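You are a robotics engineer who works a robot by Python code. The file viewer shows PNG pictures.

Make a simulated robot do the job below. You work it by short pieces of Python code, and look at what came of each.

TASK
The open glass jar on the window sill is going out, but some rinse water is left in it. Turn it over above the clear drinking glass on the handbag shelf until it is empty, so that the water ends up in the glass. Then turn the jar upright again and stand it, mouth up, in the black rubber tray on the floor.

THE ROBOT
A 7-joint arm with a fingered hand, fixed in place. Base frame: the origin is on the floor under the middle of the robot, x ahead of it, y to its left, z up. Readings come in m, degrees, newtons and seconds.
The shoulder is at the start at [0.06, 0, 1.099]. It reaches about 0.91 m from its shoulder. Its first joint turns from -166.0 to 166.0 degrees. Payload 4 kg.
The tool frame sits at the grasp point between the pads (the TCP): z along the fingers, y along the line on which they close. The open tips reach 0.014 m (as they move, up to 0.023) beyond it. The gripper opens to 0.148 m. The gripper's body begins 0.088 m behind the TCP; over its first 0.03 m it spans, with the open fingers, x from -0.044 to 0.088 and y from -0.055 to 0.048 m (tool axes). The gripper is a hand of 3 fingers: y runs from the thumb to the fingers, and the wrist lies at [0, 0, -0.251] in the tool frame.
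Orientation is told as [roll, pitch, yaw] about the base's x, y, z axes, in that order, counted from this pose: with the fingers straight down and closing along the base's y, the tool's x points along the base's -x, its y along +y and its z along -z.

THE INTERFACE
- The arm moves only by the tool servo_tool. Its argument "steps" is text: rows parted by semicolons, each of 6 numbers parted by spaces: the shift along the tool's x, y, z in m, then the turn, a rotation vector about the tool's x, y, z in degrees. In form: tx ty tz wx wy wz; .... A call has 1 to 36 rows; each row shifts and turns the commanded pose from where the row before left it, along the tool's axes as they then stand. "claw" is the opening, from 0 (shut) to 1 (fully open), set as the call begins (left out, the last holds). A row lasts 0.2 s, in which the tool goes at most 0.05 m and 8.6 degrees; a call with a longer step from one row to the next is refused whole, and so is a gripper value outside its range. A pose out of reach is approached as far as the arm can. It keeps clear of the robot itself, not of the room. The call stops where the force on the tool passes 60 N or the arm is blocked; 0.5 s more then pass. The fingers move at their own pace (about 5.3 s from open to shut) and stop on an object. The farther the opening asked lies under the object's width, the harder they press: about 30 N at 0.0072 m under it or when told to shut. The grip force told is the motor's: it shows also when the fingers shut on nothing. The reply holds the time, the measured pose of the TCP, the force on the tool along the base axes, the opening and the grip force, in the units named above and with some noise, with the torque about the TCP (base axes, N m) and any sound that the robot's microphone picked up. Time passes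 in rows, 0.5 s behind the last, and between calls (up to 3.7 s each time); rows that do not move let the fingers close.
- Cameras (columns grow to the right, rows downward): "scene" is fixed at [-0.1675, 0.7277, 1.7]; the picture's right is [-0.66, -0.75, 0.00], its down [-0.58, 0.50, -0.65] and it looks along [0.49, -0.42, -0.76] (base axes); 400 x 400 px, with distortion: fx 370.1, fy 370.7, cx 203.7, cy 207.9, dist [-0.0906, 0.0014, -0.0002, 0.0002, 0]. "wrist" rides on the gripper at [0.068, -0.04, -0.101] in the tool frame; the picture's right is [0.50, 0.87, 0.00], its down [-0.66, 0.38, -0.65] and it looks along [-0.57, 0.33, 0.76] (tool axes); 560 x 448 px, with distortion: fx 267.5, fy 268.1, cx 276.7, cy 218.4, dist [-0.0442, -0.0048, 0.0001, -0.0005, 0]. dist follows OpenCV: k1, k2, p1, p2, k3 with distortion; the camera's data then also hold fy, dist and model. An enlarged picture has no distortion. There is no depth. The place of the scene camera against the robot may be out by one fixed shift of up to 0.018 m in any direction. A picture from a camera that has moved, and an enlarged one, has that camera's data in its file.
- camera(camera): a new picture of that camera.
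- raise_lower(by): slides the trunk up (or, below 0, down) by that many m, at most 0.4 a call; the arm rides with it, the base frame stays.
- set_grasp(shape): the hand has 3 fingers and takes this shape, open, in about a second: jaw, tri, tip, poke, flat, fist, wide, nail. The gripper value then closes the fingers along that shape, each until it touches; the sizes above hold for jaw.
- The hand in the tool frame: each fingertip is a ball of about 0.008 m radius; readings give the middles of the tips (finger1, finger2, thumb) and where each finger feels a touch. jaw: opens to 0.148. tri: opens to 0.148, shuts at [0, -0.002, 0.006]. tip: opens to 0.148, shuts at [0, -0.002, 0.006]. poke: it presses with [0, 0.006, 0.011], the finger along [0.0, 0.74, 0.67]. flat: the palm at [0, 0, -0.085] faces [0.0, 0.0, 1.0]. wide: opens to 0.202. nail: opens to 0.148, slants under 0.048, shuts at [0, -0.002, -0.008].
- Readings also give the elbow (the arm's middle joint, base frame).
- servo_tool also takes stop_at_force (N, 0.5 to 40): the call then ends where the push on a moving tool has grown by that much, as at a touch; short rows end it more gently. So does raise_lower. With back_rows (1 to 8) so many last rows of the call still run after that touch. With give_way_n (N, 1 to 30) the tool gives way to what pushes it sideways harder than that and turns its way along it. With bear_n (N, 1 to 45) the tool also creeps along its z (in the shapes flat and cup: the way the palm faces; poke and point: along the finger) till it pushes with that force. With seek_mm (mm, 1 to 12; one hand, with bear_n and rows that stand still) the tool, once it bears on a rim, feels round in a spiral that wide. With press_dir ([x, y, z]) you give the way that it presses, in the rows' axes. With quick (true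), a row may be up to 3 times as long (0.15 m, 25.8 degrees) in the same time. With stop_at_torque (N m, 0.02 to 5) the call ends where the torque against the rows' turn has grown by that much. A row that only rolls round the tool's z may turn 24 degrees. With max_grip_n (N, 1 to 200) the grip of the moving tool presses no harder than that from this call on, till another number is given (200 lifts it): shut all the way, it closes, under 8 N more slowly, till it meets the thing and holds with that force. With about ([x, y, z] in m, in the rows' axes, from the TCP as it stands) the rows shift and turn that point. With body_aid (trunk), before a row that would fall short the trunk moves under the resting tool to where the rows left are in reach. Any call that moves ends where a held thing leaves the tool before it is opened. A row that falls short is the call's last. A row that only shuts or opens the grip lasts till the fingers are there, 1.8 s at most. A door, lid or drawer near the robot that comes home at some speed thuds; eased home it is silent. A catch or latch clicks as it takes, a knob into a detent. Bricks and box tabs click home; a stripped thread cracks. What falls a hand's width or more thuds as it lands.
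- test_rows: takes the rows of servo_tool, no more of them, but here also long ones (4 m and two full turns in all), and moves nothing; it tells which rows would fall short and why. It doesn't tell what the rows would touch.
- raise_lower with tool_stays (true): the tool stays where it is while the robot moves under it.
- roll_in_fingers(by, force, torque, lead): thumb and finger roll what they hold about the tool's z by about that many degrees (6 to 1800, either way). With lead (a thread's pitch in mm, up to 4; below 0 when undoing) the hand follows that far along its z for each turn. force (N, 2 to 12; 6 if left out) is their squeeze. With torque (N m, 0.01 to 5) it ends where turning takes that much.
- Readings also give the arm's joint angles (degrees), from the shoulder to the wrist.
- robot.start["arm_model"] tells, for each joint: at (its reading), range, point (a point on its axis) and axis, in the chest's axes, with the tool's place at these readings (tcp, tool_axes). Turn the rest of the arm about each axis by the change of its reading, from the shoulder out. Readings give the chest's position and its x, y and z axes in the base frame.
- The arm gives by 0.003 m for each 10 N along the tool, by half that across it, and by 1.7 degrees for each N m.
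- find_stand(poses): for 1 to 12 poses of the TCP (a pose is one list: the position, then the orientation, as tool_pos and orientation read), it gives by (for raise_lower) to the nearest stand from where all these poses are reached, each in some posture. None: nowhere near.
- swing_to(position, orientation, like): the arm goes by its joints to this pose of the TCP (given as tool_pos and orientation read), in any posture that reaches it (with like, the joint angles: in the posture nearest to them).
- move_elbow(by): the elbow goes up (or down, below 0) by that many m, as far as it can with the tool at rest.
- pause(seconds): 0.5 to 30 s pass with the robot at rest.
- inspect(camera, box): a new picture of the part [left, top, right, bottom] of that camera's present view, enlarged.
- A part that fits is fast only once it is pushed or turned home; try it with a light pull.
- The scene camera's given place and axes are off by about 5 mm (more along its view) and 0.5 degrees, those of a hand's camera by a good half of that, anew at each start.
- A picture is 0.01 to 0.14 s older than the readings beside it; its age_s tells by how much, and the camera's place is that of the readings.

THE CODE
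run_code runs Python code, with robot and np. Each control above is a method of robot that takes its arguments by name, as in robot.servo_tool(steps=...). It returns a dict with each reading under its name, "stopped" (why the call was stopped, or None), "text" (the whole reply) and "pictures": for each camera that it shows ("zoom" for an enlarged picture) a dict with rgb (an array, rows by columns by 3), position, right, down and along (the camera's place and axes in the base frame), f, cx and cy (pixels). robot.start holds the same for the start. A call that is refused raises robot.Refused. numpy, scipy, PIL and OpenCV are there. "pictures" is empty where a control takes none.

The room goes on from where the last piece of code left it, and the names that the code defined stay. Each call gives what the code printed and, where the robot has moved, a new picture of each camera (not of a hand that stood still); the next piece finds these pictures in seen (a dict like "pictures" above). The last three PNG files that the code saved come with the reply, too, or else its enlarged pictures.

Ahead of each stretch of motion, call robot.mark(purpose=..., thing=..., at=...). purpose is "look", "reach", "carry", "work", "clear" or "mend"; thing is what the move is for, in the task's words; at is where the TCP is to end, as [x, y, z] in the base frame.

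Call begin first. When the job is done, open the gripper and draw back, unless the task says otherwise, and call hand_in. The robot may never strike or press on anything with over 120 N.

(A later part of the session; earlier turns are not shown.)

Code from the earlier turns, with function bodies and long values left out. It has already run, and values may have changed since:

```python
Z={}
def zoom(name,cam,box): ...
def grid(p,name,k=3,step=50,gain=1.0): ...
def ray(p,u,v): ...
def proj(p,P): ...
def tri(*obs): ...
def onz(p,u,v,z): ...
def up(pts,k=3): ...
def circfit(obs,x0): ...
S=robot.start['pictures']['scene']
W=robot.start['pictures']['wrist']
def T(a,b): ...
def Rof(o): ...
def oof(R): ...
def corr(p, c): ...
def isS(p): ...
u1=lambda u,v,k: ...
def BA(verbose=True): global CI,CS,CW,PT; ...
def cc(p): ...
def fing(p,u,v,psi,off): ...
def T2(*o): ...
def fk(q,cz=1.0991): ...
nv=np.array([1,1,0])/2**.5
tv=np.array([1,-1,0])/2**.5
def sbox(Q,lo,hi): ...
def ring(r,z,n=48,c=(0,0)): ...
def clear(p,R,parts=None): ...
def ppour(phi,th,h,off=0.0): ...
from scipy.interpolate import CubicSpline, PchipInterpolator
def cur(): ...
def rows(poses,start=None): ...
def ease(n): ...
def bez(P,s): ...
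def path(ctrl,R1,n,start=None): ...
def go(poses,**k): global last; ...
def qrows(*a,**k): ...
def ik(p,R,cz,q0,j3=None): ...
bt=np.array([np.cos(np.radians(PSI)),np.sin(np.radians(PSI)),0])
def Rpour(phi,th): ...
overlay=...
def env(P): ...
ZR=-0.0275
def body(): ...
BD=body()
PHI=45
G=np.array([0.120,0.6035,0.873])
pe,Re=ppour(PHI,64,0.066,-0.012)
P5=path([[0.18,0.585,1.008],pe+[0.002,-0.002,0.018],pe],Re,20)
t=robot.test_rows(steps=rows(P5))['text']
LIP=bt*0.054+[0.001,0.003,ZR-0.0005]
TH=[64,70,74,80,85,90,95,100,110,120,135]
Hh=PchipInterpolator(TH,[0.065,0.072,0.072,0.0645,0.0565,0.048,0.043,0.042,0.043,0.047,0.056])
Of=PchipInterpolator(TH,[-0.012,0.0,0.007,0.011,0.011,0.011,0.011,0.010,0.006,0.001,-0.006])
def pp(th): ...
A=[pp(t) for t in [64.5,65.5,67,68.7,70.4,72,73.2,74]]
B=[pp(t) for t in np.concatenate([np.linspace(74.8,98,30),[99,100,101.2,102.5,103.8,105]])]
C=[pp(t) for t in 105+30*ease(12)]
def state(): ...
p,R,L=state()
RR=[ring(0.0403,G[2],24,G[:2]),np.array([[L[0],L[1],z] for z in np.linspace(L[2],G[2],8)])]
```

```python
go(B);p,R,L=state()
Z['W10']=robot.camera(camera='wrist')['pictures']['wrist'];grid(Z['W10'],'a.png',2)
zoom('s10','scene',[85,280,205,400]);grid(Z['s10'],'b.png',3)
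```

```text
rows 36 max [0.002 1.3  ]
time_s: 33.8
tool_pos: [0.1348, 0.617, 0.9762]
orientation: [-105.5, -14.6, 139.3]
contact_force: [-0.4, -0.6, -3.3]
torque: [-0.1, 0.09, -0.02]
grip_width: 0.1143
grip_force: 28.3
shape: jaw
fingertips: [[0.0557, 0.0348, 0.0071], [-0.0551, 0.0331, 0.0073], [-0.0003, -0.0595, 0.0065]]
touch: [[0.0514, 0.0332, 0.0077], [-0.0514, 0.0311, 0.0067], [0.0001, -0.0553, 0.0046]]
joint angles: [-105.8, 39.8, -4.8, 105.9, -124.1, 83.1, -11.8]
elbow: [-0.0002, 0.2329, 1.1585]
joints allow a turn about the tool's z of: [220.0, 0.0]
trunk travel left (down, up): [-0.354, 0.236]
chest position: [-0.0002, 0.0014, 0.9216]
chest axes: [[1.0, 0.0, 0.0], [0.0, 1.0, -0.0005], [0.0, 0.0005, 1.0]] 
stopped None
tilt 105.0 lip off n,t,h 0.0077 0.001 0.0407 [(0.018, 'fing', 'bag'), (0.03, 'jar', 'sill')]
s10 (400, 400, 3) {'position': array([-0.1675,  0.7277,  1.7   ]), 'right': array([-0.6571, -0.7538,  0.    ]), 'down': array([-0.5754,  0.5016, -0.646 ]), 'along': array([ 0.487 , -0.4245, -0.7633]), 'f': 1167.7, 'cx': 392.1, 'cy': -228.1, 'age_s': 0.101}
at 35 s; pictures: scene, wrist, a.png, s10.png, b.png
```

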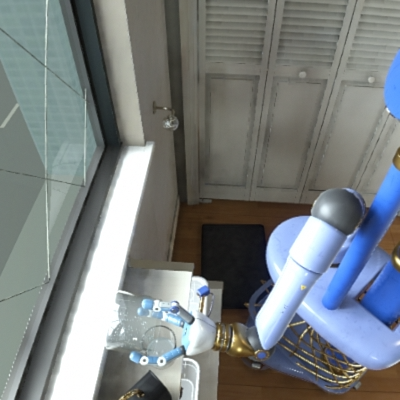

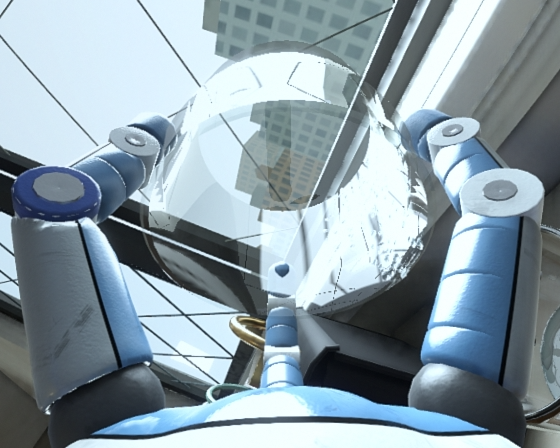

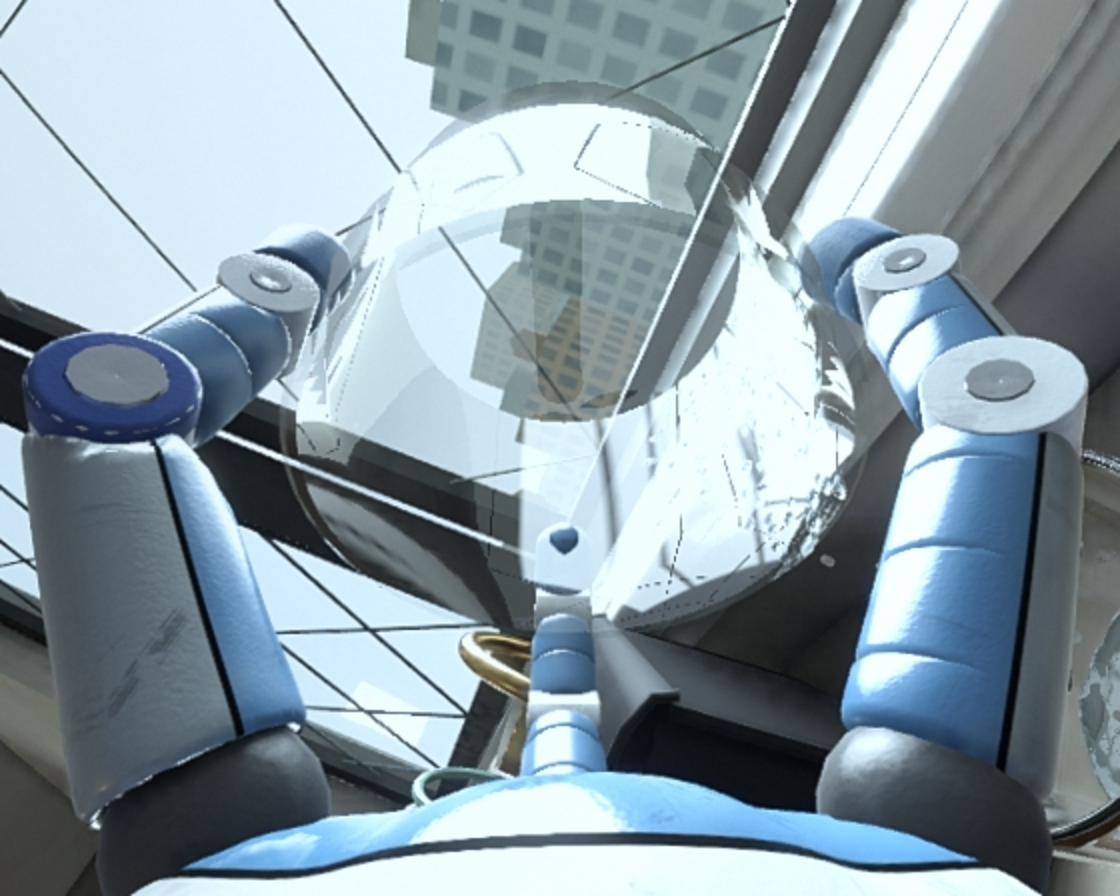

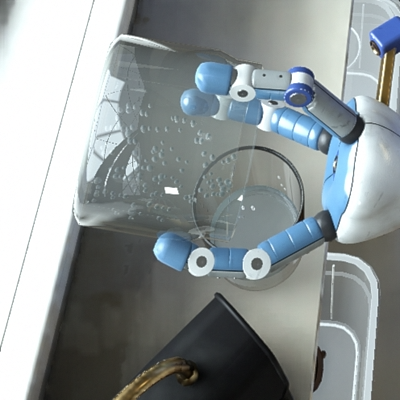

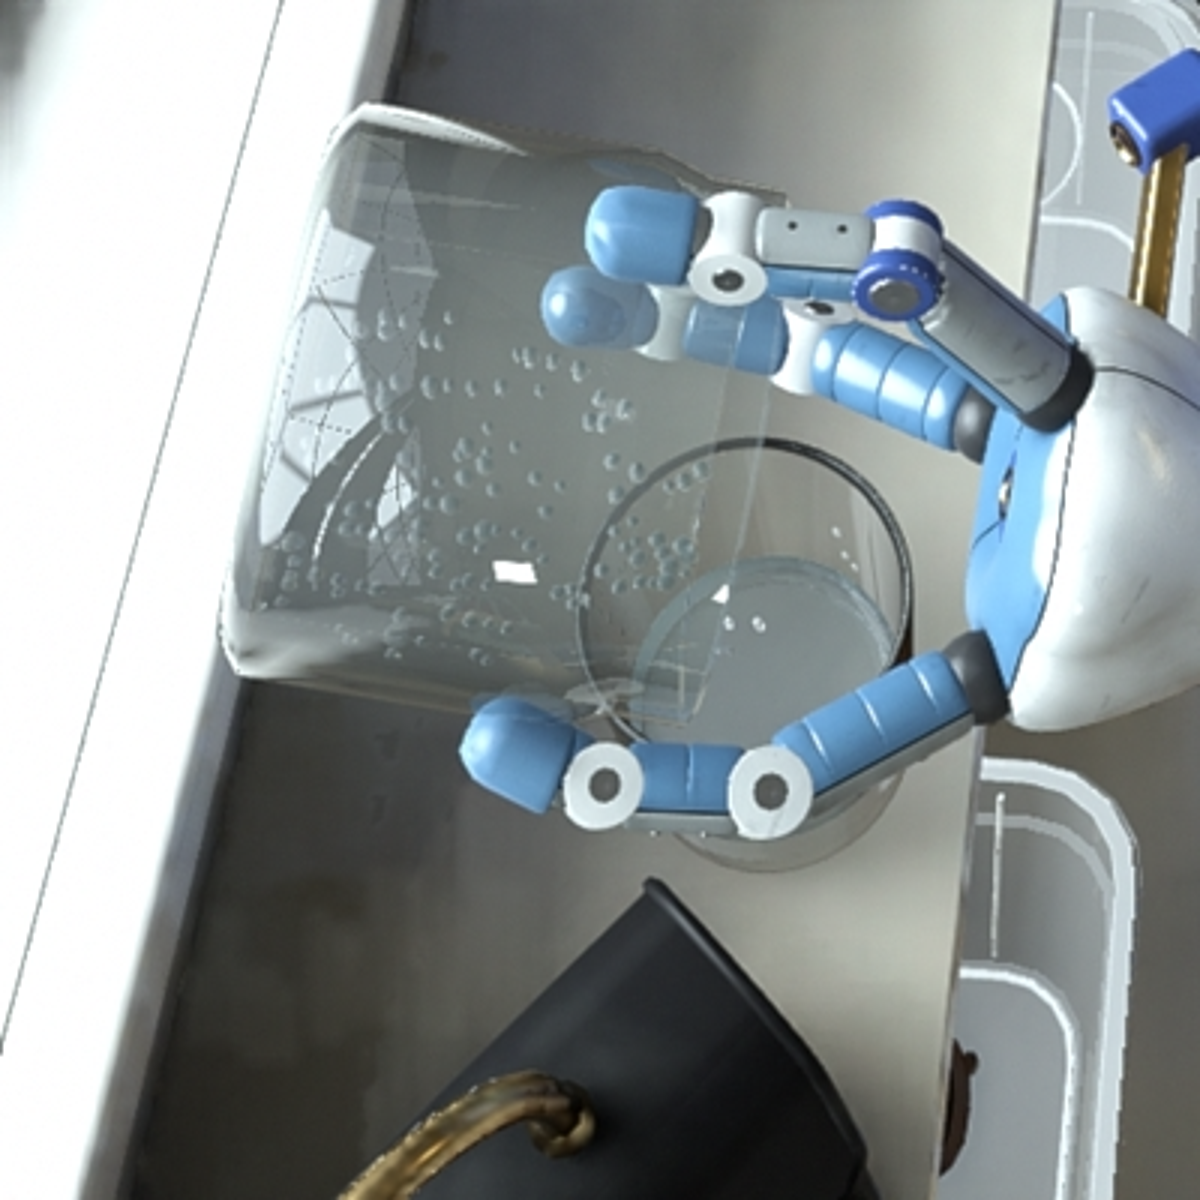

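```python
C=[pp(t) for t in 105+30*ease(11)]
t=robot.test_rows(steps=rows(C))['text'];print(t)
if t.startswith('every'):
    go(C+[C[-1]]*12);p,R,L=state()
    Z['W11']=robot.camera(camera='wrist')['pictures']['wrist'];grid(Z['W11'],'a.png',2)
    zoom('s11','scene',[95,280,215,400]);grid(Z['s11'],'b.png',3)
```

```text
rows 11 max [0.007 4.269]
every row is in reach
fingertips at the last pose, as now bent (base frame): [[0.161, 0.581, 0.962], [0.071, 0.642, 0.983], [0.087, 0.549, 1.036]]
rows 23 max [0.007 4.269]
time_s: 41.5
tool_pos: [0.1027, 0.5858, 0.9912]
orientation: [-135.9, -10.7, 145.7]
contact_force: [0.1, -0.5, -3.3]
mean force: [0.0, -0.03, -3.23]
torque: [-0.05, 0.05, 0.01]
grip_width: 0.1143
grip_force: 27.7
shape: jaw
fingertips: [[0.0563, 0.0339, 0.0068], [-0.0551, 0.0331, 0.0073], [-0.0003, -0.0595, 0.0065]]
touch: [[0.0524, 0.0333, 0.0072], [-0.0509, 0.0303, 0.007], [-0.0002, -0.0561, 0.0044]]
joint angles: [-105.6, 54.2, -7.0, 100.1, -133.9, 114.3, -5.2]
elbow: [-0.0174, 0.2863, 1.0867]
joints allow a turn about the tool's z of: [170.0, 0.0]
trunk travel left (down, up): [-0.354, 0.236]
chest position: [0.0006, 0.0002, 0.9204]
chest axes: [[1.0, 0.0, 0.0], [0.0, 1.0, -0.0005], [0.0, 0.0005, 1.0]] 
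stopped None
tilt 134.9 lip off n,t,h -0.0043 0.0003 0.0579 [(0.025, 'hand', 'glass'), (0.034, 'fing', 'bag')]
s11 (400, 400, 3) {'position': array([-0.1675,  0.7277,  1.7   ]), 'right': array([-0.6571, -0.7538,  0.    ]), 'down': array([-0.5754,  0.5016, -0.646 ]), 'along': array([ 0.487 , -0.4245, -0.7633]), 'f': 1171.0, 'cx': 359.8, 'cy': -228.7, 'age_s': 0.109}
at 42 s; pictures: scene, wrist, a.png, s11.png, b.png
```

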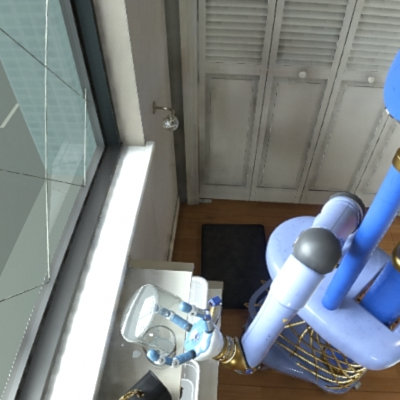

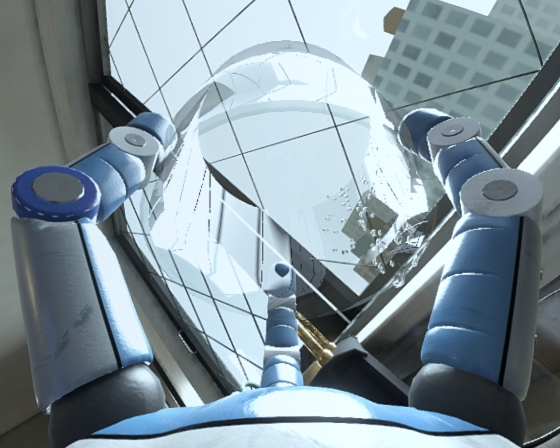

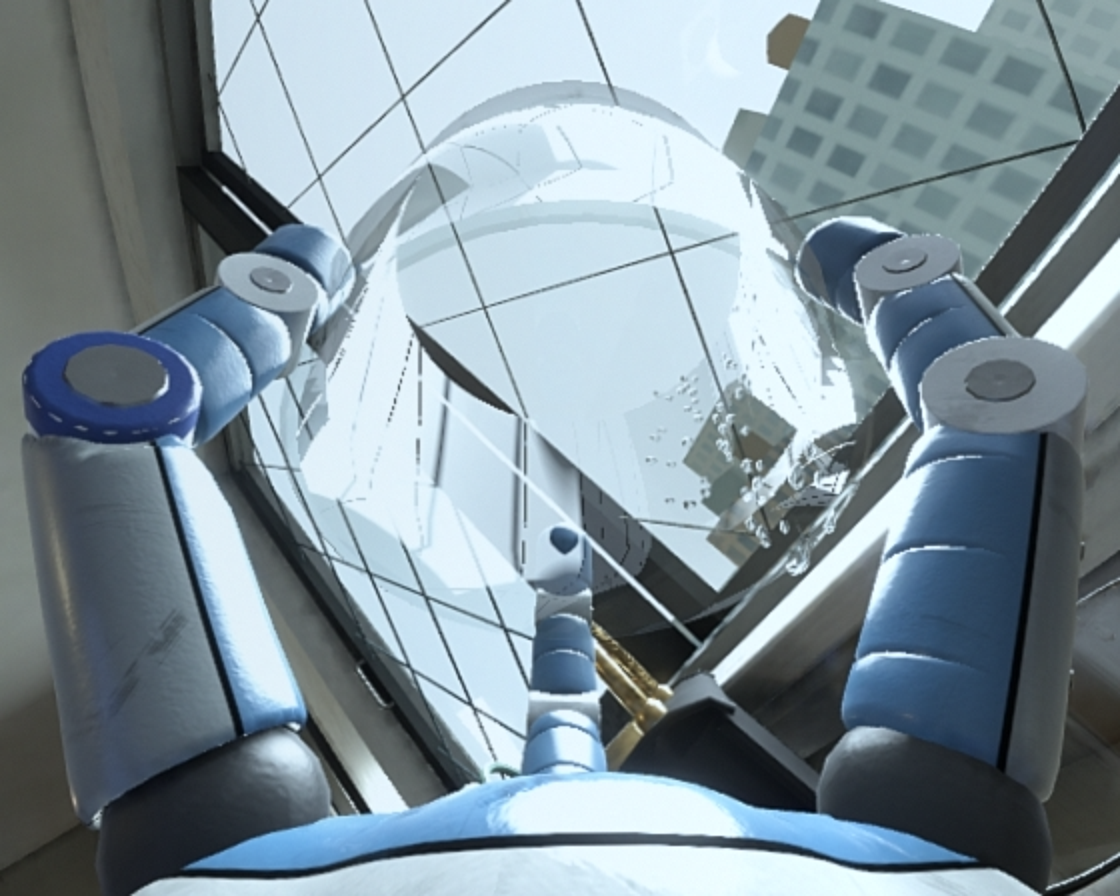

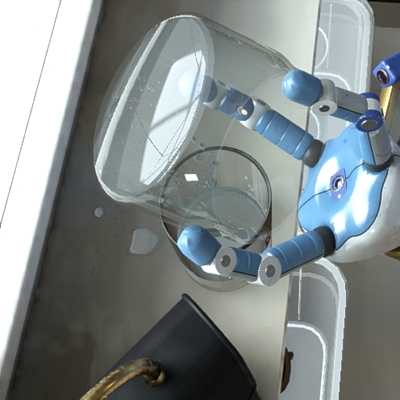

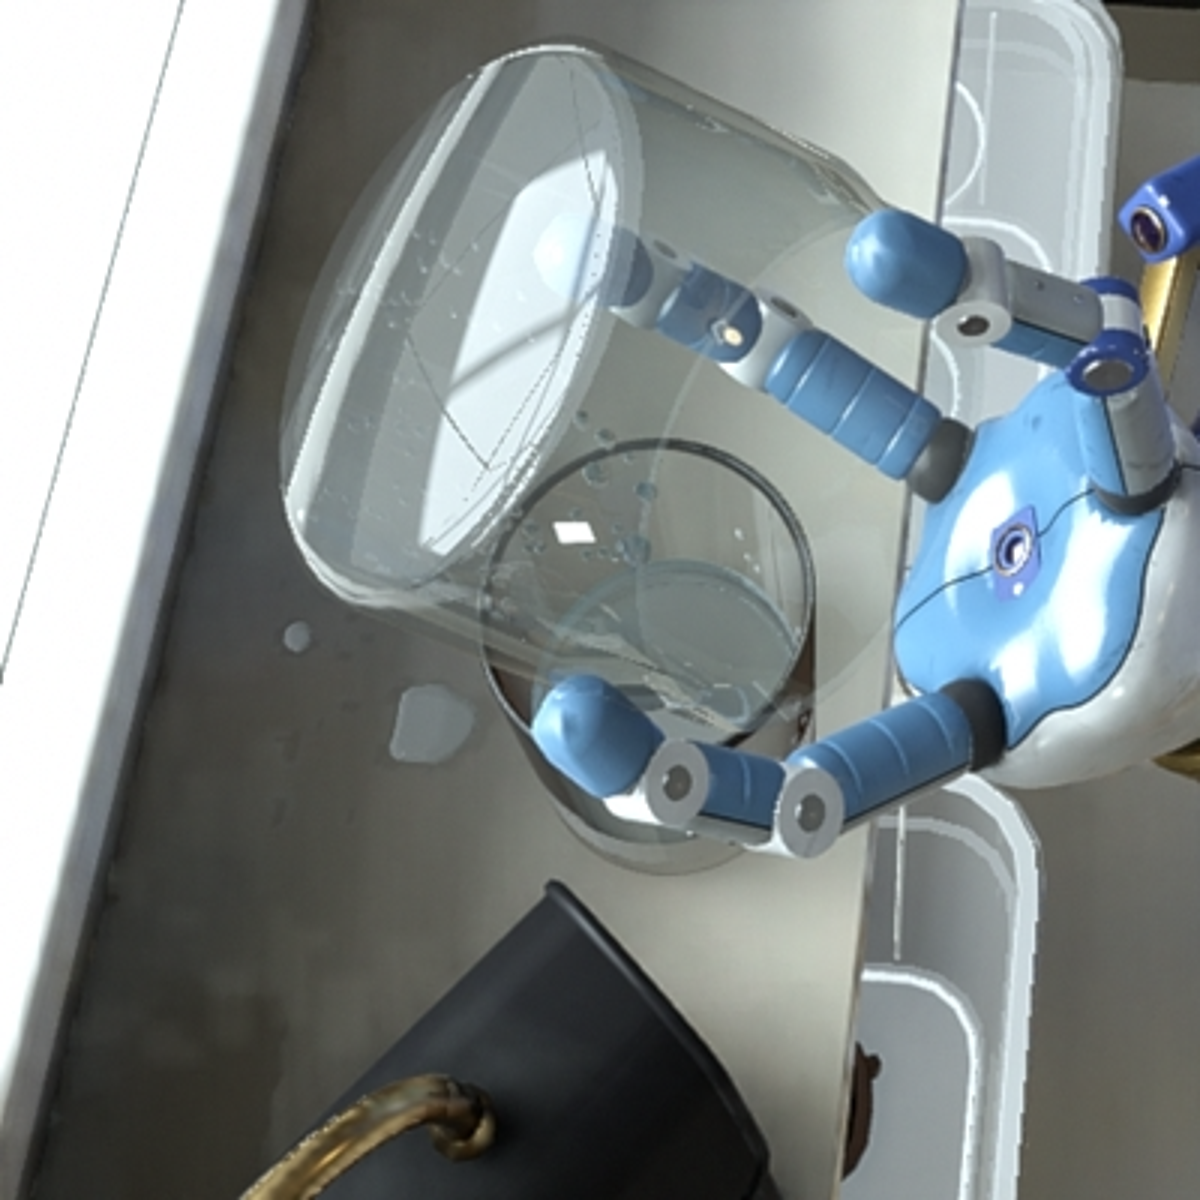

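```python
q=[onz(cc(Z['s11']),*u1(u,v,3),0.783) for u,v in [(390,735),(475,715),(428,684),(428,764),(284,637),(312,637)]]
print('spot',q[0],np.linalg.norm(q[0]-q[1]),np.linalg.norm(q[2]-q[3]),np.linalg.norm(q[4]-q[5]))
last=robot.pause(seconds=3);print(last['text'])
zoom('w12','wrist',[310,170,450,320]);grid(Z['w12'],'a.png',2)
zoom('s12','scene',[115,305,195,385]);grid(Z['s12'],'b.png',2)
```

```text
spot [0.1687 0.6613 0.783 ] 0.02181024692228297 0.020253061570788048 0.007301428556320455
time_s: 44.5
tool_pos: [0.1027, 0.5858, 0.9912]
orientation: [-135.9, -10.7, 145.7]
contact_force: [0.0, -0.4, -4.0]
mean force: [-0.05, 0.09, -3.38]
torque: [-0.09, 0.07, -0.01]
grip_width: 0.1143
grip_force: 28.2
shape: jaw
fingertips: [[0.0563, 0.0339, 0.0068], [-0.0551, 0.0331, 0.0073], [-0.0003, -0.0595, 0.0065]]
touch: [[0.0525, 0.0325, 0.0077], [-0.0512, 0.0314, 0.0065], [-0.0003, -0.0568, 0.0036]]
joint angles: [-105.6, 54.2, -7.0, 100.1, -133.9, 114.3, -5.2]
elbow: [-0.0174, 0.2863, 1.0867]
trunk travel left (down, up): [-0.354, 0.236]
chest position: [0.0006, 0.0002, 0.9204]
chest axes: [[1.0, 0.0, 0.0], [0.0, 1.0, -0.0005], [0.0, 0.0005, 1.0]]
w12 (445, 560, 3) {'position': array([0.096 , 0.4704, 0.9338]), 'right': array([ 0.6663,  0.2989, -0.6832]), 'down': array([-0.7455,  0.2892, -0.6005]), 'along': array([0.0181, 0.9094, 0.4155]), 'f': 775.2, 'cx': -26.9, 'cy': 143.0, 'age_s': 0.101}
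s12 (400, 400, 3) {'position': array([-0.1675,  0.7277,  1.7   ]), 'right': array([-0.6571, -0.7538,  0.    ]), 'down': array([-0.5754,  0.5016, -0.646 ]), 'along': array([ 0.487 , -0.4245, -0.7633]), 'f': 1757.2, 'cx': 437.2, 'cy': -463.4, 'age_s': 0.116}
at 45 s; pictures: scene, wrist, a.png, s12.png, b.png
```

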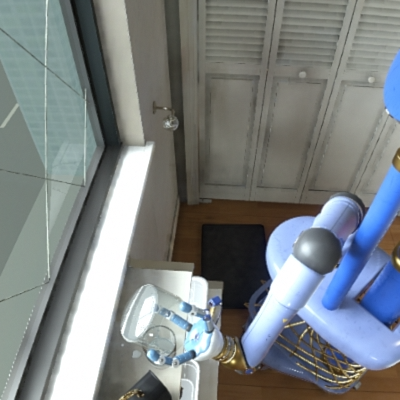

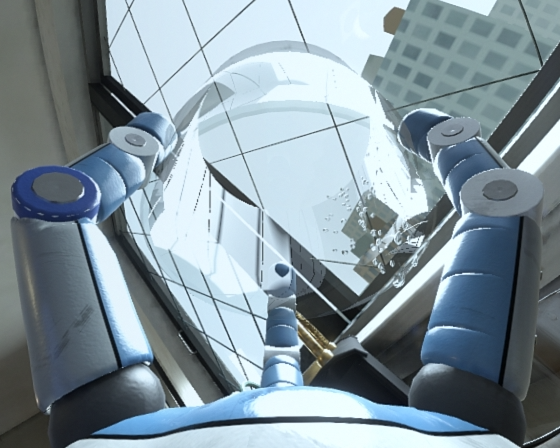

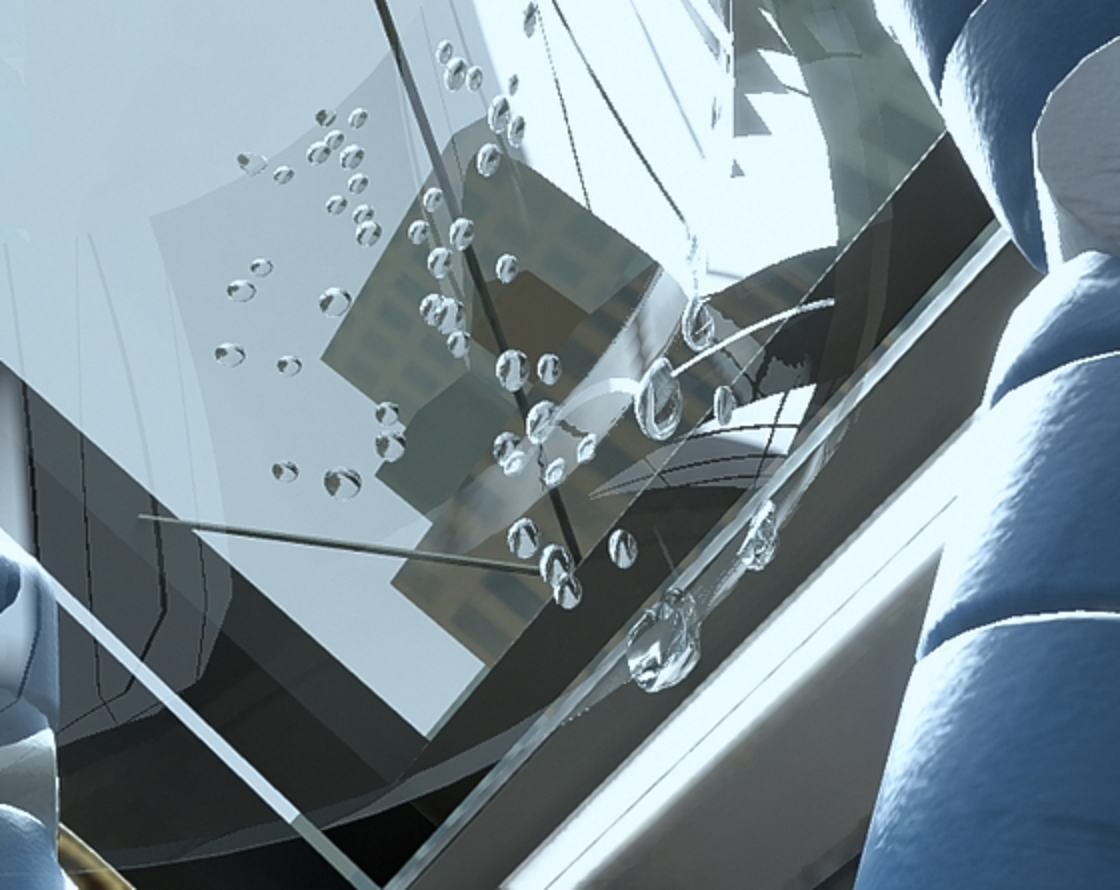

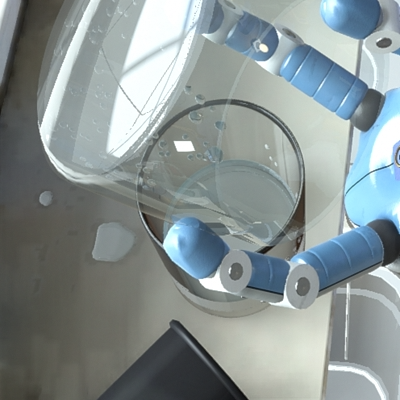

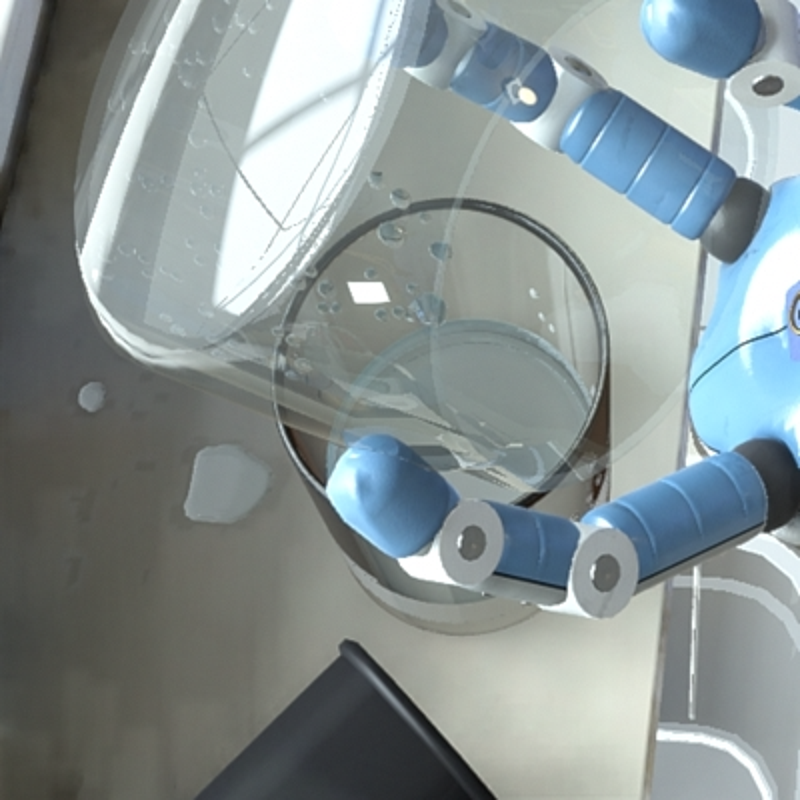

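```python
tc=[onz(cc(Z['st']),*uv,0.018) for uv in [(73,63),(276,64)]]+[onz(cc(W),*up([uv],2.5)[0],0.018) for uv in [(176,40),(308,245),(554,143)]]
print(tc,'centre',(tc[2]+tc[4])/2)
o,d=ray(cc(S),*u1(465,322,3));print('hook',o+d*(0.649-o@nv)/(d@nv))
p0,_=cur()
ks=[0,2,5,9,13,17,22,27,32,36]
thk=[135,130,112,87,62,39,16,3,0,0]
phk=[45,45,45,45,45,44,37,24,11,6]
pk=[p0,ppour(45,130,0.058,-0.006)[0],ppour(45,112,0.06,-0.012)[0],ppour(45,87,0.068,-0.014)[0],ppour(45,62,0.092,-0.014)[0]+0.008*tv,
    [0.185,0.585,1.008],[0.29,0.475,1.005],[0.40,0.31,0.975],[0.465,0.15,0.90],[0.478,0.10,0.865]]
fth=PchipInterpolator(ks,thk);fph=PchipInterpolator(ks,phk);fp=PchipInterpolator(ks,np.array(pk,float))
D=[(fp(i),Rpour(float(fph(i)),float(fth(i)))) for i in range(1,37)]
print([clear(*x)[0] for x in D[::2]])
print(robot.test_rows(steps=rows(D))['text'])
print(np.round([np.linalg.norm(a[0]-b[0]) for a,b in zip(D,D[1:])],3))
```

```text
[array([ 0.8155, -0.1257,  0.018 ]), array([ 0.5805, -0.3935,  0.018 ]), array([ 0.5785, -0.3955,  0.018 ]), array([ 0.8111, -0.1339,  0.018 ]), array([0.4298, 0.2081, 0.018 ])] centre [ 0.5041 -0.0937  0.018 ]
hook [0.811  0.1068 0.9175]
[(0.027, 'hand', 'glass'), (0.036, 'fing', 'bag'), (0.039, 'fing', 'bag'), (0.038, 'fing', 'handle'), (0.033, 'jar', 'sill'), (0.03, 'jar', 'sill'), (0.035, 'jar', 'sill'), (0.041, 'jar', 'glass'), (0.042, 'jar', 'glass'), (0.052, 'jar', 'sill'), (0.047, 'jar', 'sill'), (0.041, 'jar', 'sill'), (0.039, 'jar', 'sill'), (0.057, 'jar', 'sill'), (0.087, 'jar', 'sill'), (0.117, 'jar', 'sill'), (0.136, 'jar', 'sill'), (0.15, 'jar', 'sill')]
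rows 36 max [0.043 6.622]
every row is in reach
fingertips at the last pose, as now bent (base frame): [[0.433, 0.048, 0.859], [0.452, 0.158, 0.86], [0.535, 0.089, 0.86]]
[0.002 0.004 0.005 0.005 0.006 0.006 0.006 0.006 0.006 0.006 0.006 0.006
 0.008 0.012 0.015 0.017 0.022 0.028 0.033 0.035 0.035 0.037 0.041 0.042
 0.042 0.039 0.04  0.043 0.042 0.037 0.027 0.021 0.018 0.014 0.01 ]
at 45 s; pictures: scene, wrist
```

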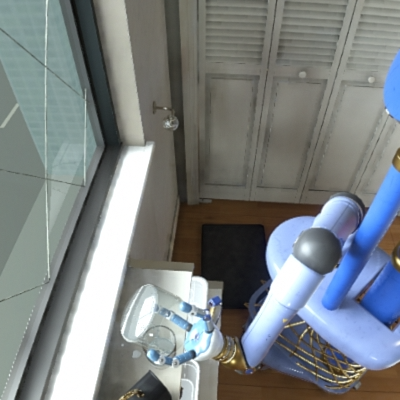

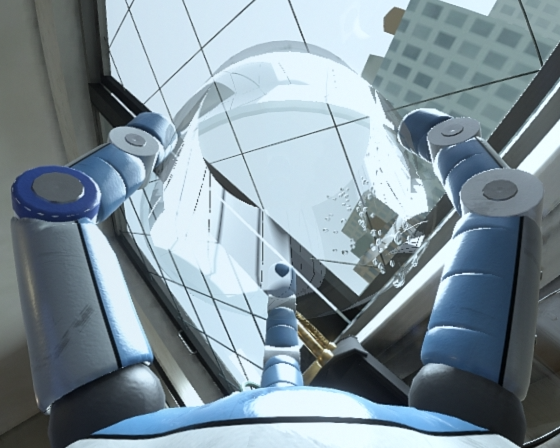

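```python
fph=PchipInterpolator(ks,[45,45,45,45,45,44,34,15,-10,-17])
D=[(fp(i),Rpour(float(fph(i)),float(fth(i)))) for i in range(1,37)]
t=robot.test_rows(steps=rows(D))['text'];print(t,min(clear(*x)[0] for x in D))
if t.startswith('every'):
    robot.mark(purpose='carry',thing='open glass jar',at=[0.505,-0.093,0.08])
    go(D)
    zoom('s13','scene',[115,305,195,385]);grid(Z['s13'],'b.png',3)
```

```text
rows 36 max [0.043 6.622]
every row is in reach
fingertips at the last pose, as now bent (base frame): [[0.417, 0.068, 0.859], [0.477, 0.162, 0.86], [0.527, 0.066, 0.86]] (0.027, 'hand', 'glass')
rows 36 max [0.043 6.622]
time_s: 52.2
tool_pos: [0.4769, 0.0981, 0.8678]
orientation: [-0.2, -0.5, 57.8]
contact_force: [0.6, 0.3, -3.7]
torque: [-0.01, -0.01, 0.0]
grip_width: 0.1144
grip_force: 28.1
shape: jaw
fingertips: [[0.0563, 0.0339, 0.0068], [-0.0551, 0.0331, 0.0073], [0.0, -0.0604, 0.0079]]
touch: [[0.0525, 0.0332, 0.0072], [-0.0514, 0.0305, 0.0068], [0.0003, -0.0561, 0.004]]
joint angles: [-11.0, 14.9, 2.5, 102.5, -0.6, 62.1, -134.1]
elbow: [0.181, 0.0248, 1.2353]
joints allow a turn about the tool's z of: [360.0, -40.0]
trunk travel left (down, up): [-0.354, 0.236]
chest position: [0.0007, 0.0, 0.9204]
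chest axes: [[1.0, 0.0, -0.0002], [0.0, 1.0, -0.0002], [0.0002, 0.0002, 1.0]] 
stopped None
s13 (400, 400, 3) {'position': array([-0.1675,  0.7277,  1.7   ]), 'right': array([-0.6571, -0.7538,  0.    ]), 'down': array([-0.5754,  0.5016, -0.646 ]), 'along': array([ 0.487 , -0.4245, -0.7633]), 'f': 1757.2, 'cx': 437.2, 'cy': -463.4, 'age_s': 0.102}
at 52 s; pictures: scene, wrist, s13.png, b.png
```

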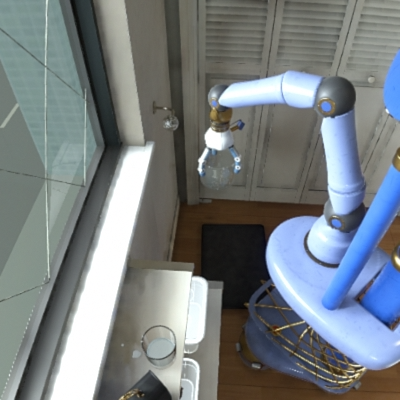

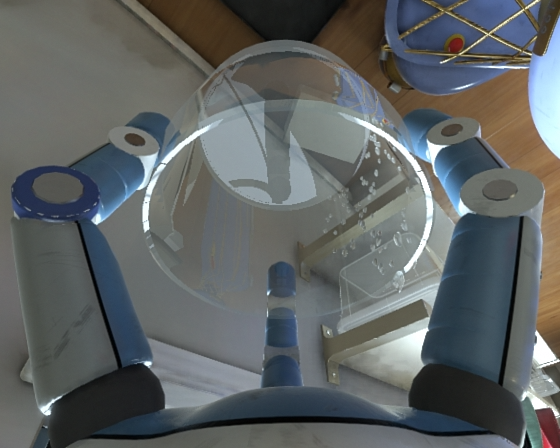

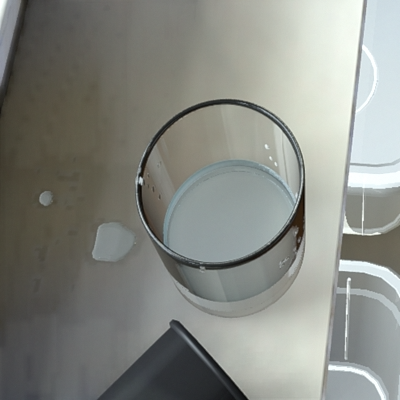

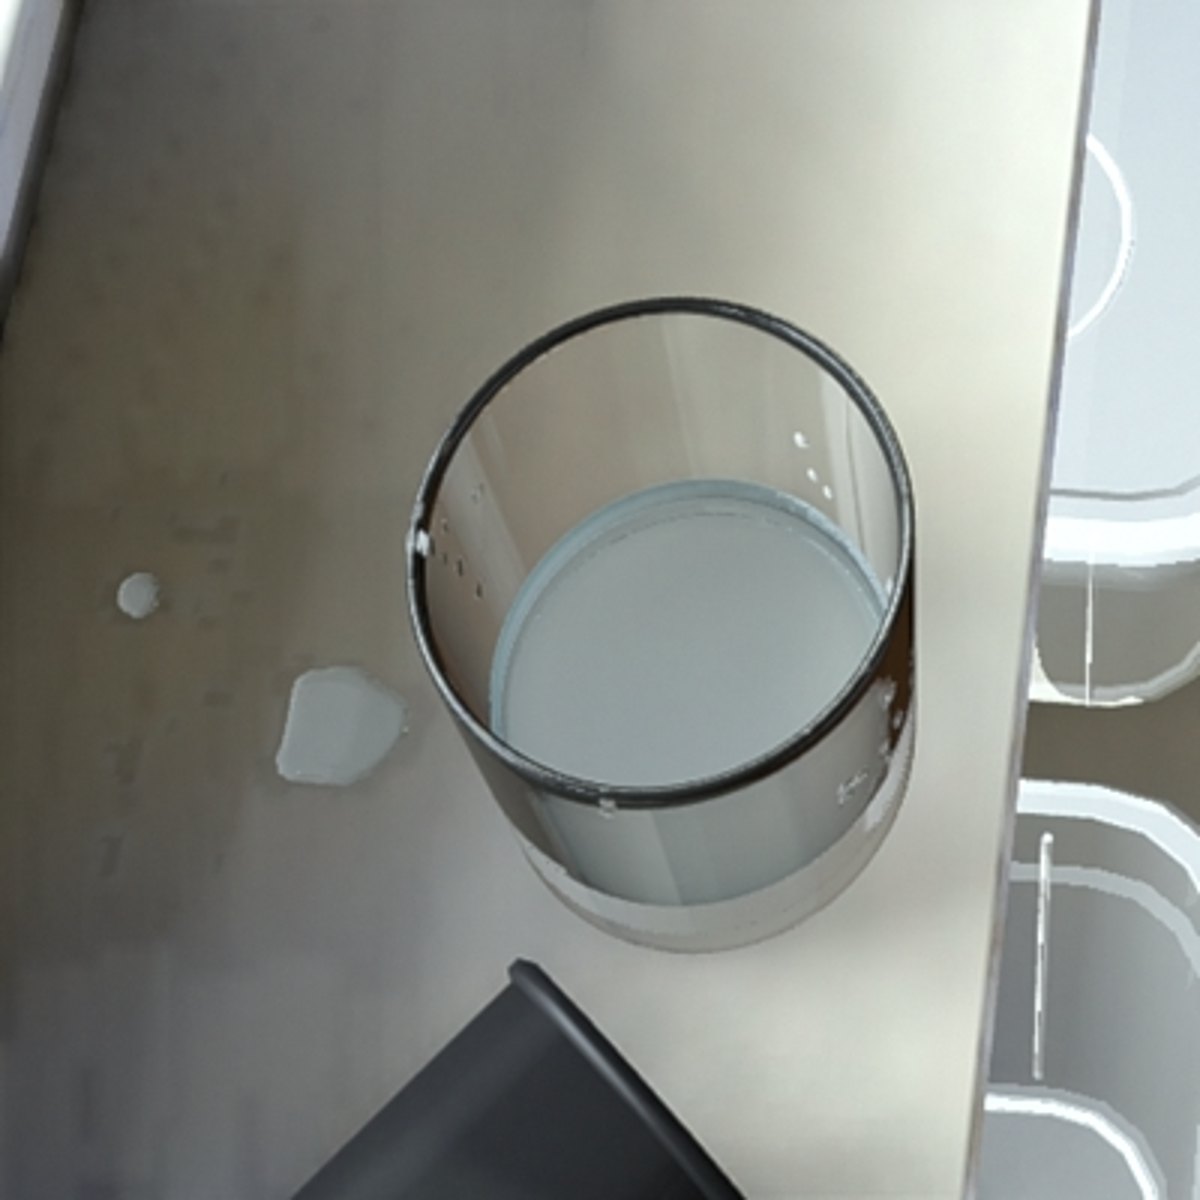

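```python
print(robot.find_stand(poses=[[0.505,-0.093,0.072,0,0,36],[0.505,-0.093,0.25,0,0,36]])['text'])
last=robot.raise_lower(by=-0.33);print(last['text'],last['stopped'])
Rp=Rof([0,0,36])
E=path([[0.495,0.0,0.44],[0.505,-0.093,0.32],[0.505,-0.093,0.125]],Rp,19)
t=robot.test_rows(steps=rows(E+[(np.array([0.505,-0.093,0.072]),Rp)]))['text'];print(t,min(clear(*x)[0] for x in E))
if t.startswith('every') and last['stopped'] is None:
    go(E)
    zoom('s14','scene',[180,205,300,325]);grid(Z['s14'],'b.png',2,gain=1.5)
```

```text
by: -0.3
time_s: 56.9
tool_pos: [0.4769, 0.0978, 0.5383]
orientation: [-0.3, -0.4, 57.9]
contact_force: [0.0, -0.1, -3.2]
torque: [-0.01, 0.0, 0.0]
grip_width: 0.1144
grip_force: 27.3
shape: jaw
fingertips: [[0.0563, 0.0339, 0.0068], [-0.0551, 0.0331, 0.0073], [0.0, -0.0604, 0.0079]]
touch: [[0.0519, 0.0331, 0.0065], [-0.0515, 0.0307, 0.0077], [0.0003, -0.0557, 0.0043]]
joint angles: [-14.0, 14.9, -0.9, 102.5, 0.4, 62.1, -134.9]
elbow: [0.1764, 0.0286, 0.9065]
trunk travel left (down, up): [-0.024, 0.566]
chest position: [-0.0002, 0.0007, 0.5893]
chest axes: [[1.0, 0.0, -0.0002], [0.0, 1.0, -0.0001], [0.0002, 0.0001, 1.0]] None
rows 20 max [0.053 1.809]
every row is in reach
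fingertips at the last pose, as now bent (base frame): [[0.437, -0.1, 0.066], [0.528, -0.035, 0.065], [0.539, -0.144, 0.066]] (0.17, 'hand', 'sill')
rows 19 max [0.038 1.809]
time_s: 61.1
tool_pos: [0.5029, -0.0949, 0.124]
orientation: [-0.4, 0.1, 35.9]
contact_force: [-0.9, 0.1, -3.0]
torque: [-0.02, -0.05, -0.02]
grip_width: 0.1144
grip_force: 27.8
shape: jaw
fingertips: [[0.0563, 0.0339, 0.0068], [-0.0551, 0.0331, 0.0073], [0.0, -0.0604, 0.0079]]
touch: [[0.0522, 0.0329, 0.0072], [-0.051, 0.0308, 0.0076], [-0.0003, -0.0562, 0.0033]]
joint angles: [9.8, 69.0, -2.6, 95.1, 7.7, 16.0, -144.0]
elbow: [0.3831, -0.0582, 0.675]
joints allow a turn about the tool's z of: [360.0, -90.0]
trunk travel left (down, up): [-0.024, 0.566]
chest position: [0.0016, 0.0002, 0.5894]
chest axes: [[1.0, 0.0, -0.0003], [0.0, 1.0, 0.0], [0.0003, 0.0, 1.0]] 
stopped None
s14 (400, 400, 3) {'position': array([-0.1675,  0.7277,  1.7   ]), 'right': array([-0.6571, -0.7538,  0.    ]), 'down': array([-0.5754,  0.5016, -0.646 ]), 'along': array([ 0.487 , -0.4245, -0.7633]), 'f': 1216.1, 'cx': 78.7, 'cy': 9.5, 'age_s': 0.111}
at 61 s; pictures: scene, wrist, s14.png, b.png
```

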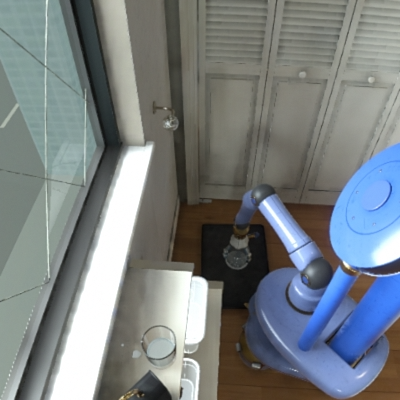

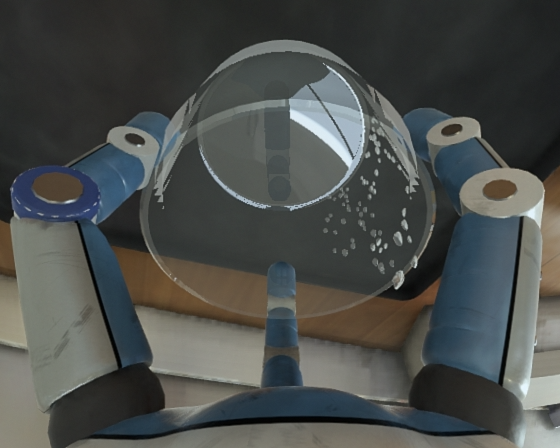

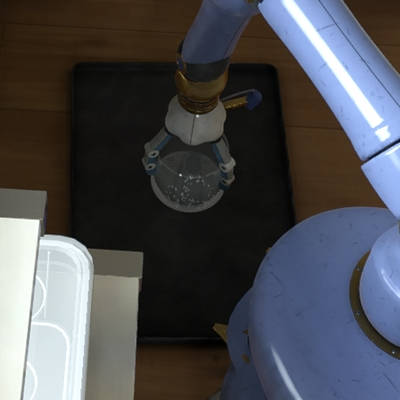

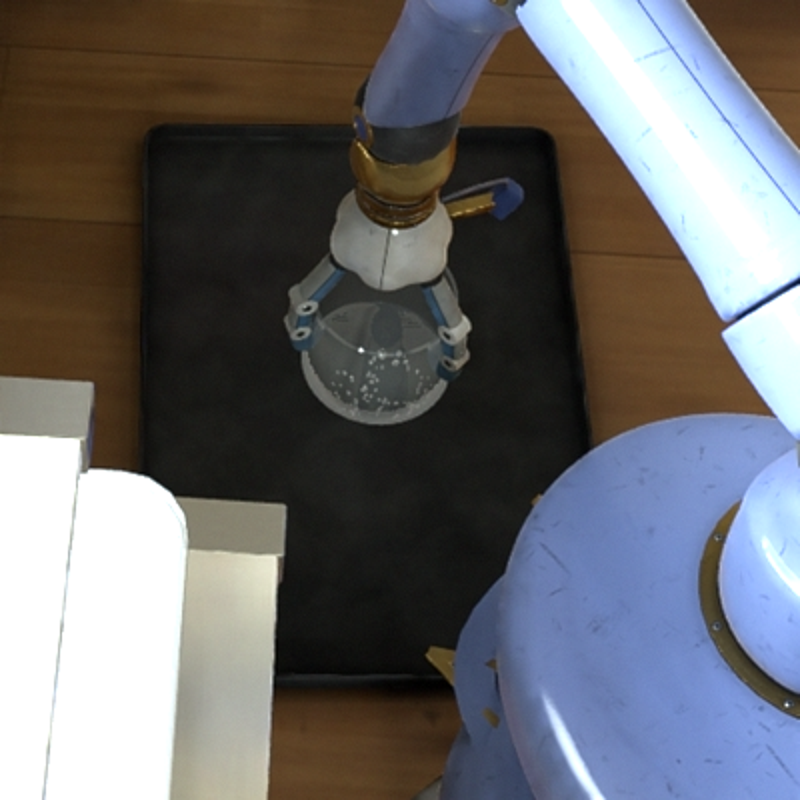

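```python
p,_=cur()
zs=list(np.arange(p[2]-0.005,0.089,-0.005));zs+=list(np.arange(zs[-1]-0.002,0.068,-0.002))
go([(np.array([p[0],p[1],z]),Rp) for z in zs],stop_at_force=3.0)
last=robot.pause(seconds=0.5);print(last['text'])
```

```text
rows 18 max [0.005 0.424]
time_s: 65.3
tool_pos: [0.5035, -0.095, 0.0733]
orientation: [0.1, 0.3, 35.9]
contact_force: [0.2, 0.6, -1.6]
torque: [-0.03, -0.06, 0.08]
grip_width: 0.1144
grip_force: 28.0
shape: jaw
fingertips: [[0.0563, 0.0339, 0.0068], [-0.0551, 0.0331, 0.0073], [0.0, -0.0604, 0.0079]]
touch: [[0.052, 0.0328, 0.0065], [-0.0514, 0.0307, 0.0073], [0.0, -0.0558, 0.0047]]
joint angles: [9.8, 77.0, -2.8, 88.2, 9.8, 15.2, -145.7]
elbow: [0.3923, -0.0575, 0.6289]
joints allow a turn about the tool's z of: [360.0, -80.0]
trunk travel left (down, up): [-0.024, 0.566]
chest position: [0.0015, 0.0002, 0.589]
chest axes: [[1.0, 0.0, -0.0002], [0.0, 1.0, 0.0], [0.0002, 0.0, 1.0]]
stopped in row 18: the force on the tool changed by as much as was asked; the commanded pose now lies on the row's line, as far along as the tool got 
stopped stopped in row 18: the force on the tool changed by as much as was asked; the commanded pose now lies on the row's line, as far along as the tool got
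time_s: 65.8
tool_pos: [0.5035, -0.095, 0.0734]
orientation: [0.1, 0.3, 35.9]
contact_force: [-0.2, -0.2, -2.9]
mean force: [-0.38, -0.11, -2.02]
torque: [-0.02, -0.05, 0.0]
grip_width: 0.1144
grip_force: 27.8
shape: jaw
fingertips: [[0.0563, 0.0339, 0.0068], [-0.0551, 0.0331, 0.0073], [0.0, -0.0604, 0.0079]]
touch: [[0.0521, 0.0333, 0.0069], [-0.0513, 0.0309, 0.0064], [0.0001, -0.0558, 0.0035]]
joint angles: [9.8, 77.0, -2.8, 88.2, 9.8, 15.2, -145.7]
elbow: [0.3923, -0.0575, 0.6289]
trunk travel left (down, up): [-0.024, 0.566]
chest position: [0.0015, 0.0002, 0.589]
chest axes: [[1.0, 0.0, -0.0002], [0.0, 1.0, 0.0], [0.0002, 0.0, 1.0]]
at 66 s; pictures: scene, wrist
```

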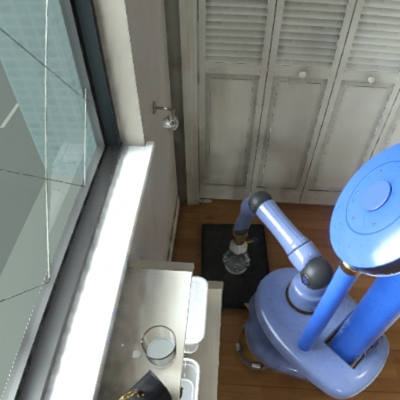

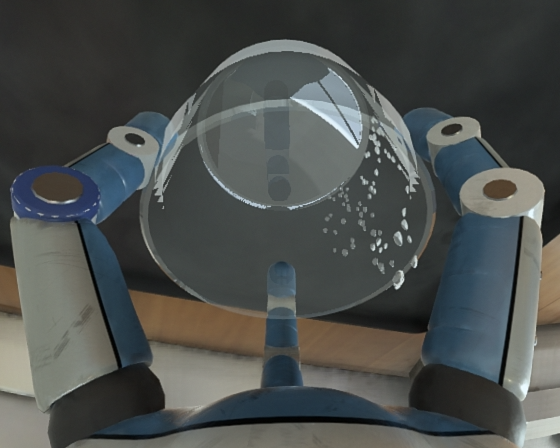

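```python
last=robot.servo_tool(steps='0 0 0.0008 0 0 0; 0 0 0 0 0 0; 0 0 0 0 0 0; 0 0 0 0 0 0');print(last['tool_pos'],last['contact_force'],last.get('mean force'))
if last.get('mean force',last['contact_force'])[2]>-1.6:
    robot.mark(purpose='clear',thing='open glass jar',at=[0.504,-0.095,0.26])
    last=robot.servo_tool(steps='0 0 0 0 0 0',claw=1.0);print(last['text'])
```

```text
[0.5035, -0.095, 0.0734] [0.9, -0.4, -1.4] [0.01, -0.02, -1.94]
at 67 s; pictures: scene, wrist
```

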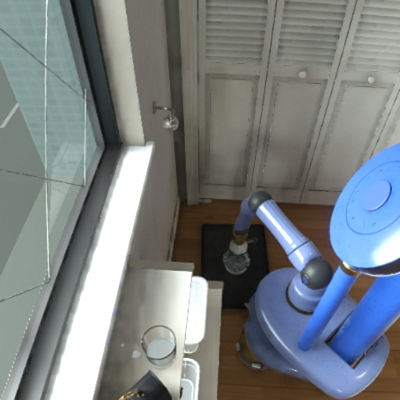

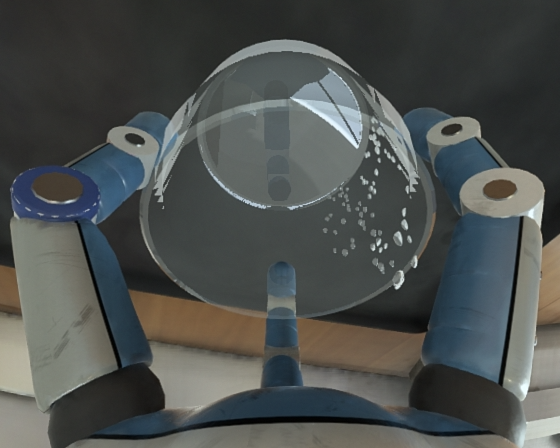

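```python
last=robot.servo_tool(steps='0 0 0.0015 0 0 0; 0 0 0 0 0 0; 0 0 0 0 0 0; 0 0 0 0 0 0');print(last['tool_pos'],last['contact_force'],last.get('mean force'),last['torque'])
if last.get('mean force',last['contact_force'])[2]>-1.2:
    robot.mark(purpose='clear',thing='open glass jar',at=[0.504,-0.095,0.26])
    last=robot.servo_tool(steps='0 0 0 0 0 0',claw=1.0);print(last['text'])
```

```text
[0.504, -0.0938, 0.0742] [-0.4, -2.1, -0.7] [-0.7, -1.34, -0.09] [-0.11, -0.12, -0.06]
time_s: 70.0
tool_pos: [0.5032, -0.093, 0.0735]
orientation: [0.3, 0.3, 35.9]
contact_force: [-0.3, 0.0, 0.2]
mean force: [-0.09, -0.29, 0.7]
torque: [-0.01, 0.0, -0.01]
grip_width: 0.1468
grip_force: 0.0
shape: jaw
fingertips: [[0.0699, 0.0405, 0.0066], [-0.0714, 0.0408, 0.0056], [0.0006, -0.0817, 0.0059]]
joint angles: [9.7, 77.3, -2.7, 88.0, 9.7, 15.3, -145.6]
elbow: [0.3934, -0.057, 0.6253]
joints allow a turn about the tool's z of: [360.0, -80.0]
trunk travel left (down, up): [-0.024, 0.566]
chest position: [0.0015, 0.0002, 0.589]
chest axes: [[1.0, 0.0, -0.0001], [0.0, 1.0, 0.0], [0.0001, 0.0, 1.0]]
at 70 s; pictures: scene, wrist
```

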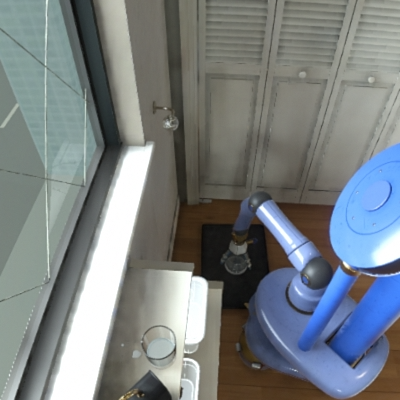

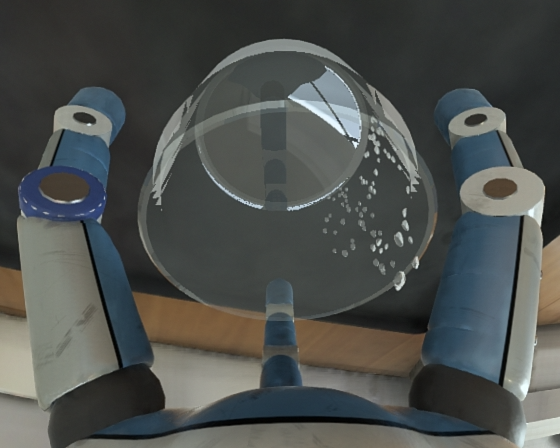

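```python
p,R=cur()
go(path([[p[0],p[1],0.26]],R,9))
zoom('f1','scene',[195,220,280,305]);grid(Z['f1'],'a.png',2,gain=1.6)
zoom('f2','scene',[60,240,220,400]);grid(Z['f2'],'b.png',3)
```

```text
rows 9 max [0.032 0.   ]
time_s: 72.2
tool_pos: [0.5002, -0.0944, 0.2591]
orientation: [0.2, 0.3, 35.9]
contact_force: [0.9, -0.6, -0.5]
torque: [-0.03, 0.0, -0.04]
grip_width: 0.1469
grip_force: 0.1
shape: jaw
fingertips: [[0.0699, 0.0405, 0.0066], [-0.0714, 0.0408, 0.0056], [0.0006, -0.0817, 0.0059]]
joint angles: [8.2, 48.8, -4.9, 105.2, 7.9, 26.6, -144.4]
elbow: [0.3328, -0.0426, 0.7835]
joints allow a turn about the tool's z of: [360.0, -80.0]
trunk travel left (down, up): [-0.024, 0.566]
chest position: [0.0015, 0.0002, 0.5893]
chest axes: [[1.0, 0.0, -0.0001], [0.0, 1.0, 0.0], [0.0001, 0.0, 1.0]] 
stopped None
f1 (400, 400, 3) {'position': array([-0.1675,  0.7277,  1.7   ]), 'right': array([-0.6571, -0.7538,  0.    ]), 'down': array([-0.5754,  0.5016, -0.646 ]), 'along': array([ 0.487 , -0.4245, -0.7633]), 'f': 1724.0, 'cx': 40.8, 'cy': -56.3, 'age_s': 0.098}
f2 (400, 400, 3) {'position': array([-0.1675,  0.7277,  1.7   ]), 'right': array([-0.6571, -0.7538,  0.    ]), 'down': array([-0.5754,  0.5016, -0.646 ]), 'along': array([ 0.487 , -0.4245, -0.7633]), 'f': 881.0, 'cx': 358.5, 'cy': -76.5, 'age_s': 0.098}
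at 72 s; pictures: scene, wrist, a.png, f2.png, b.png
```

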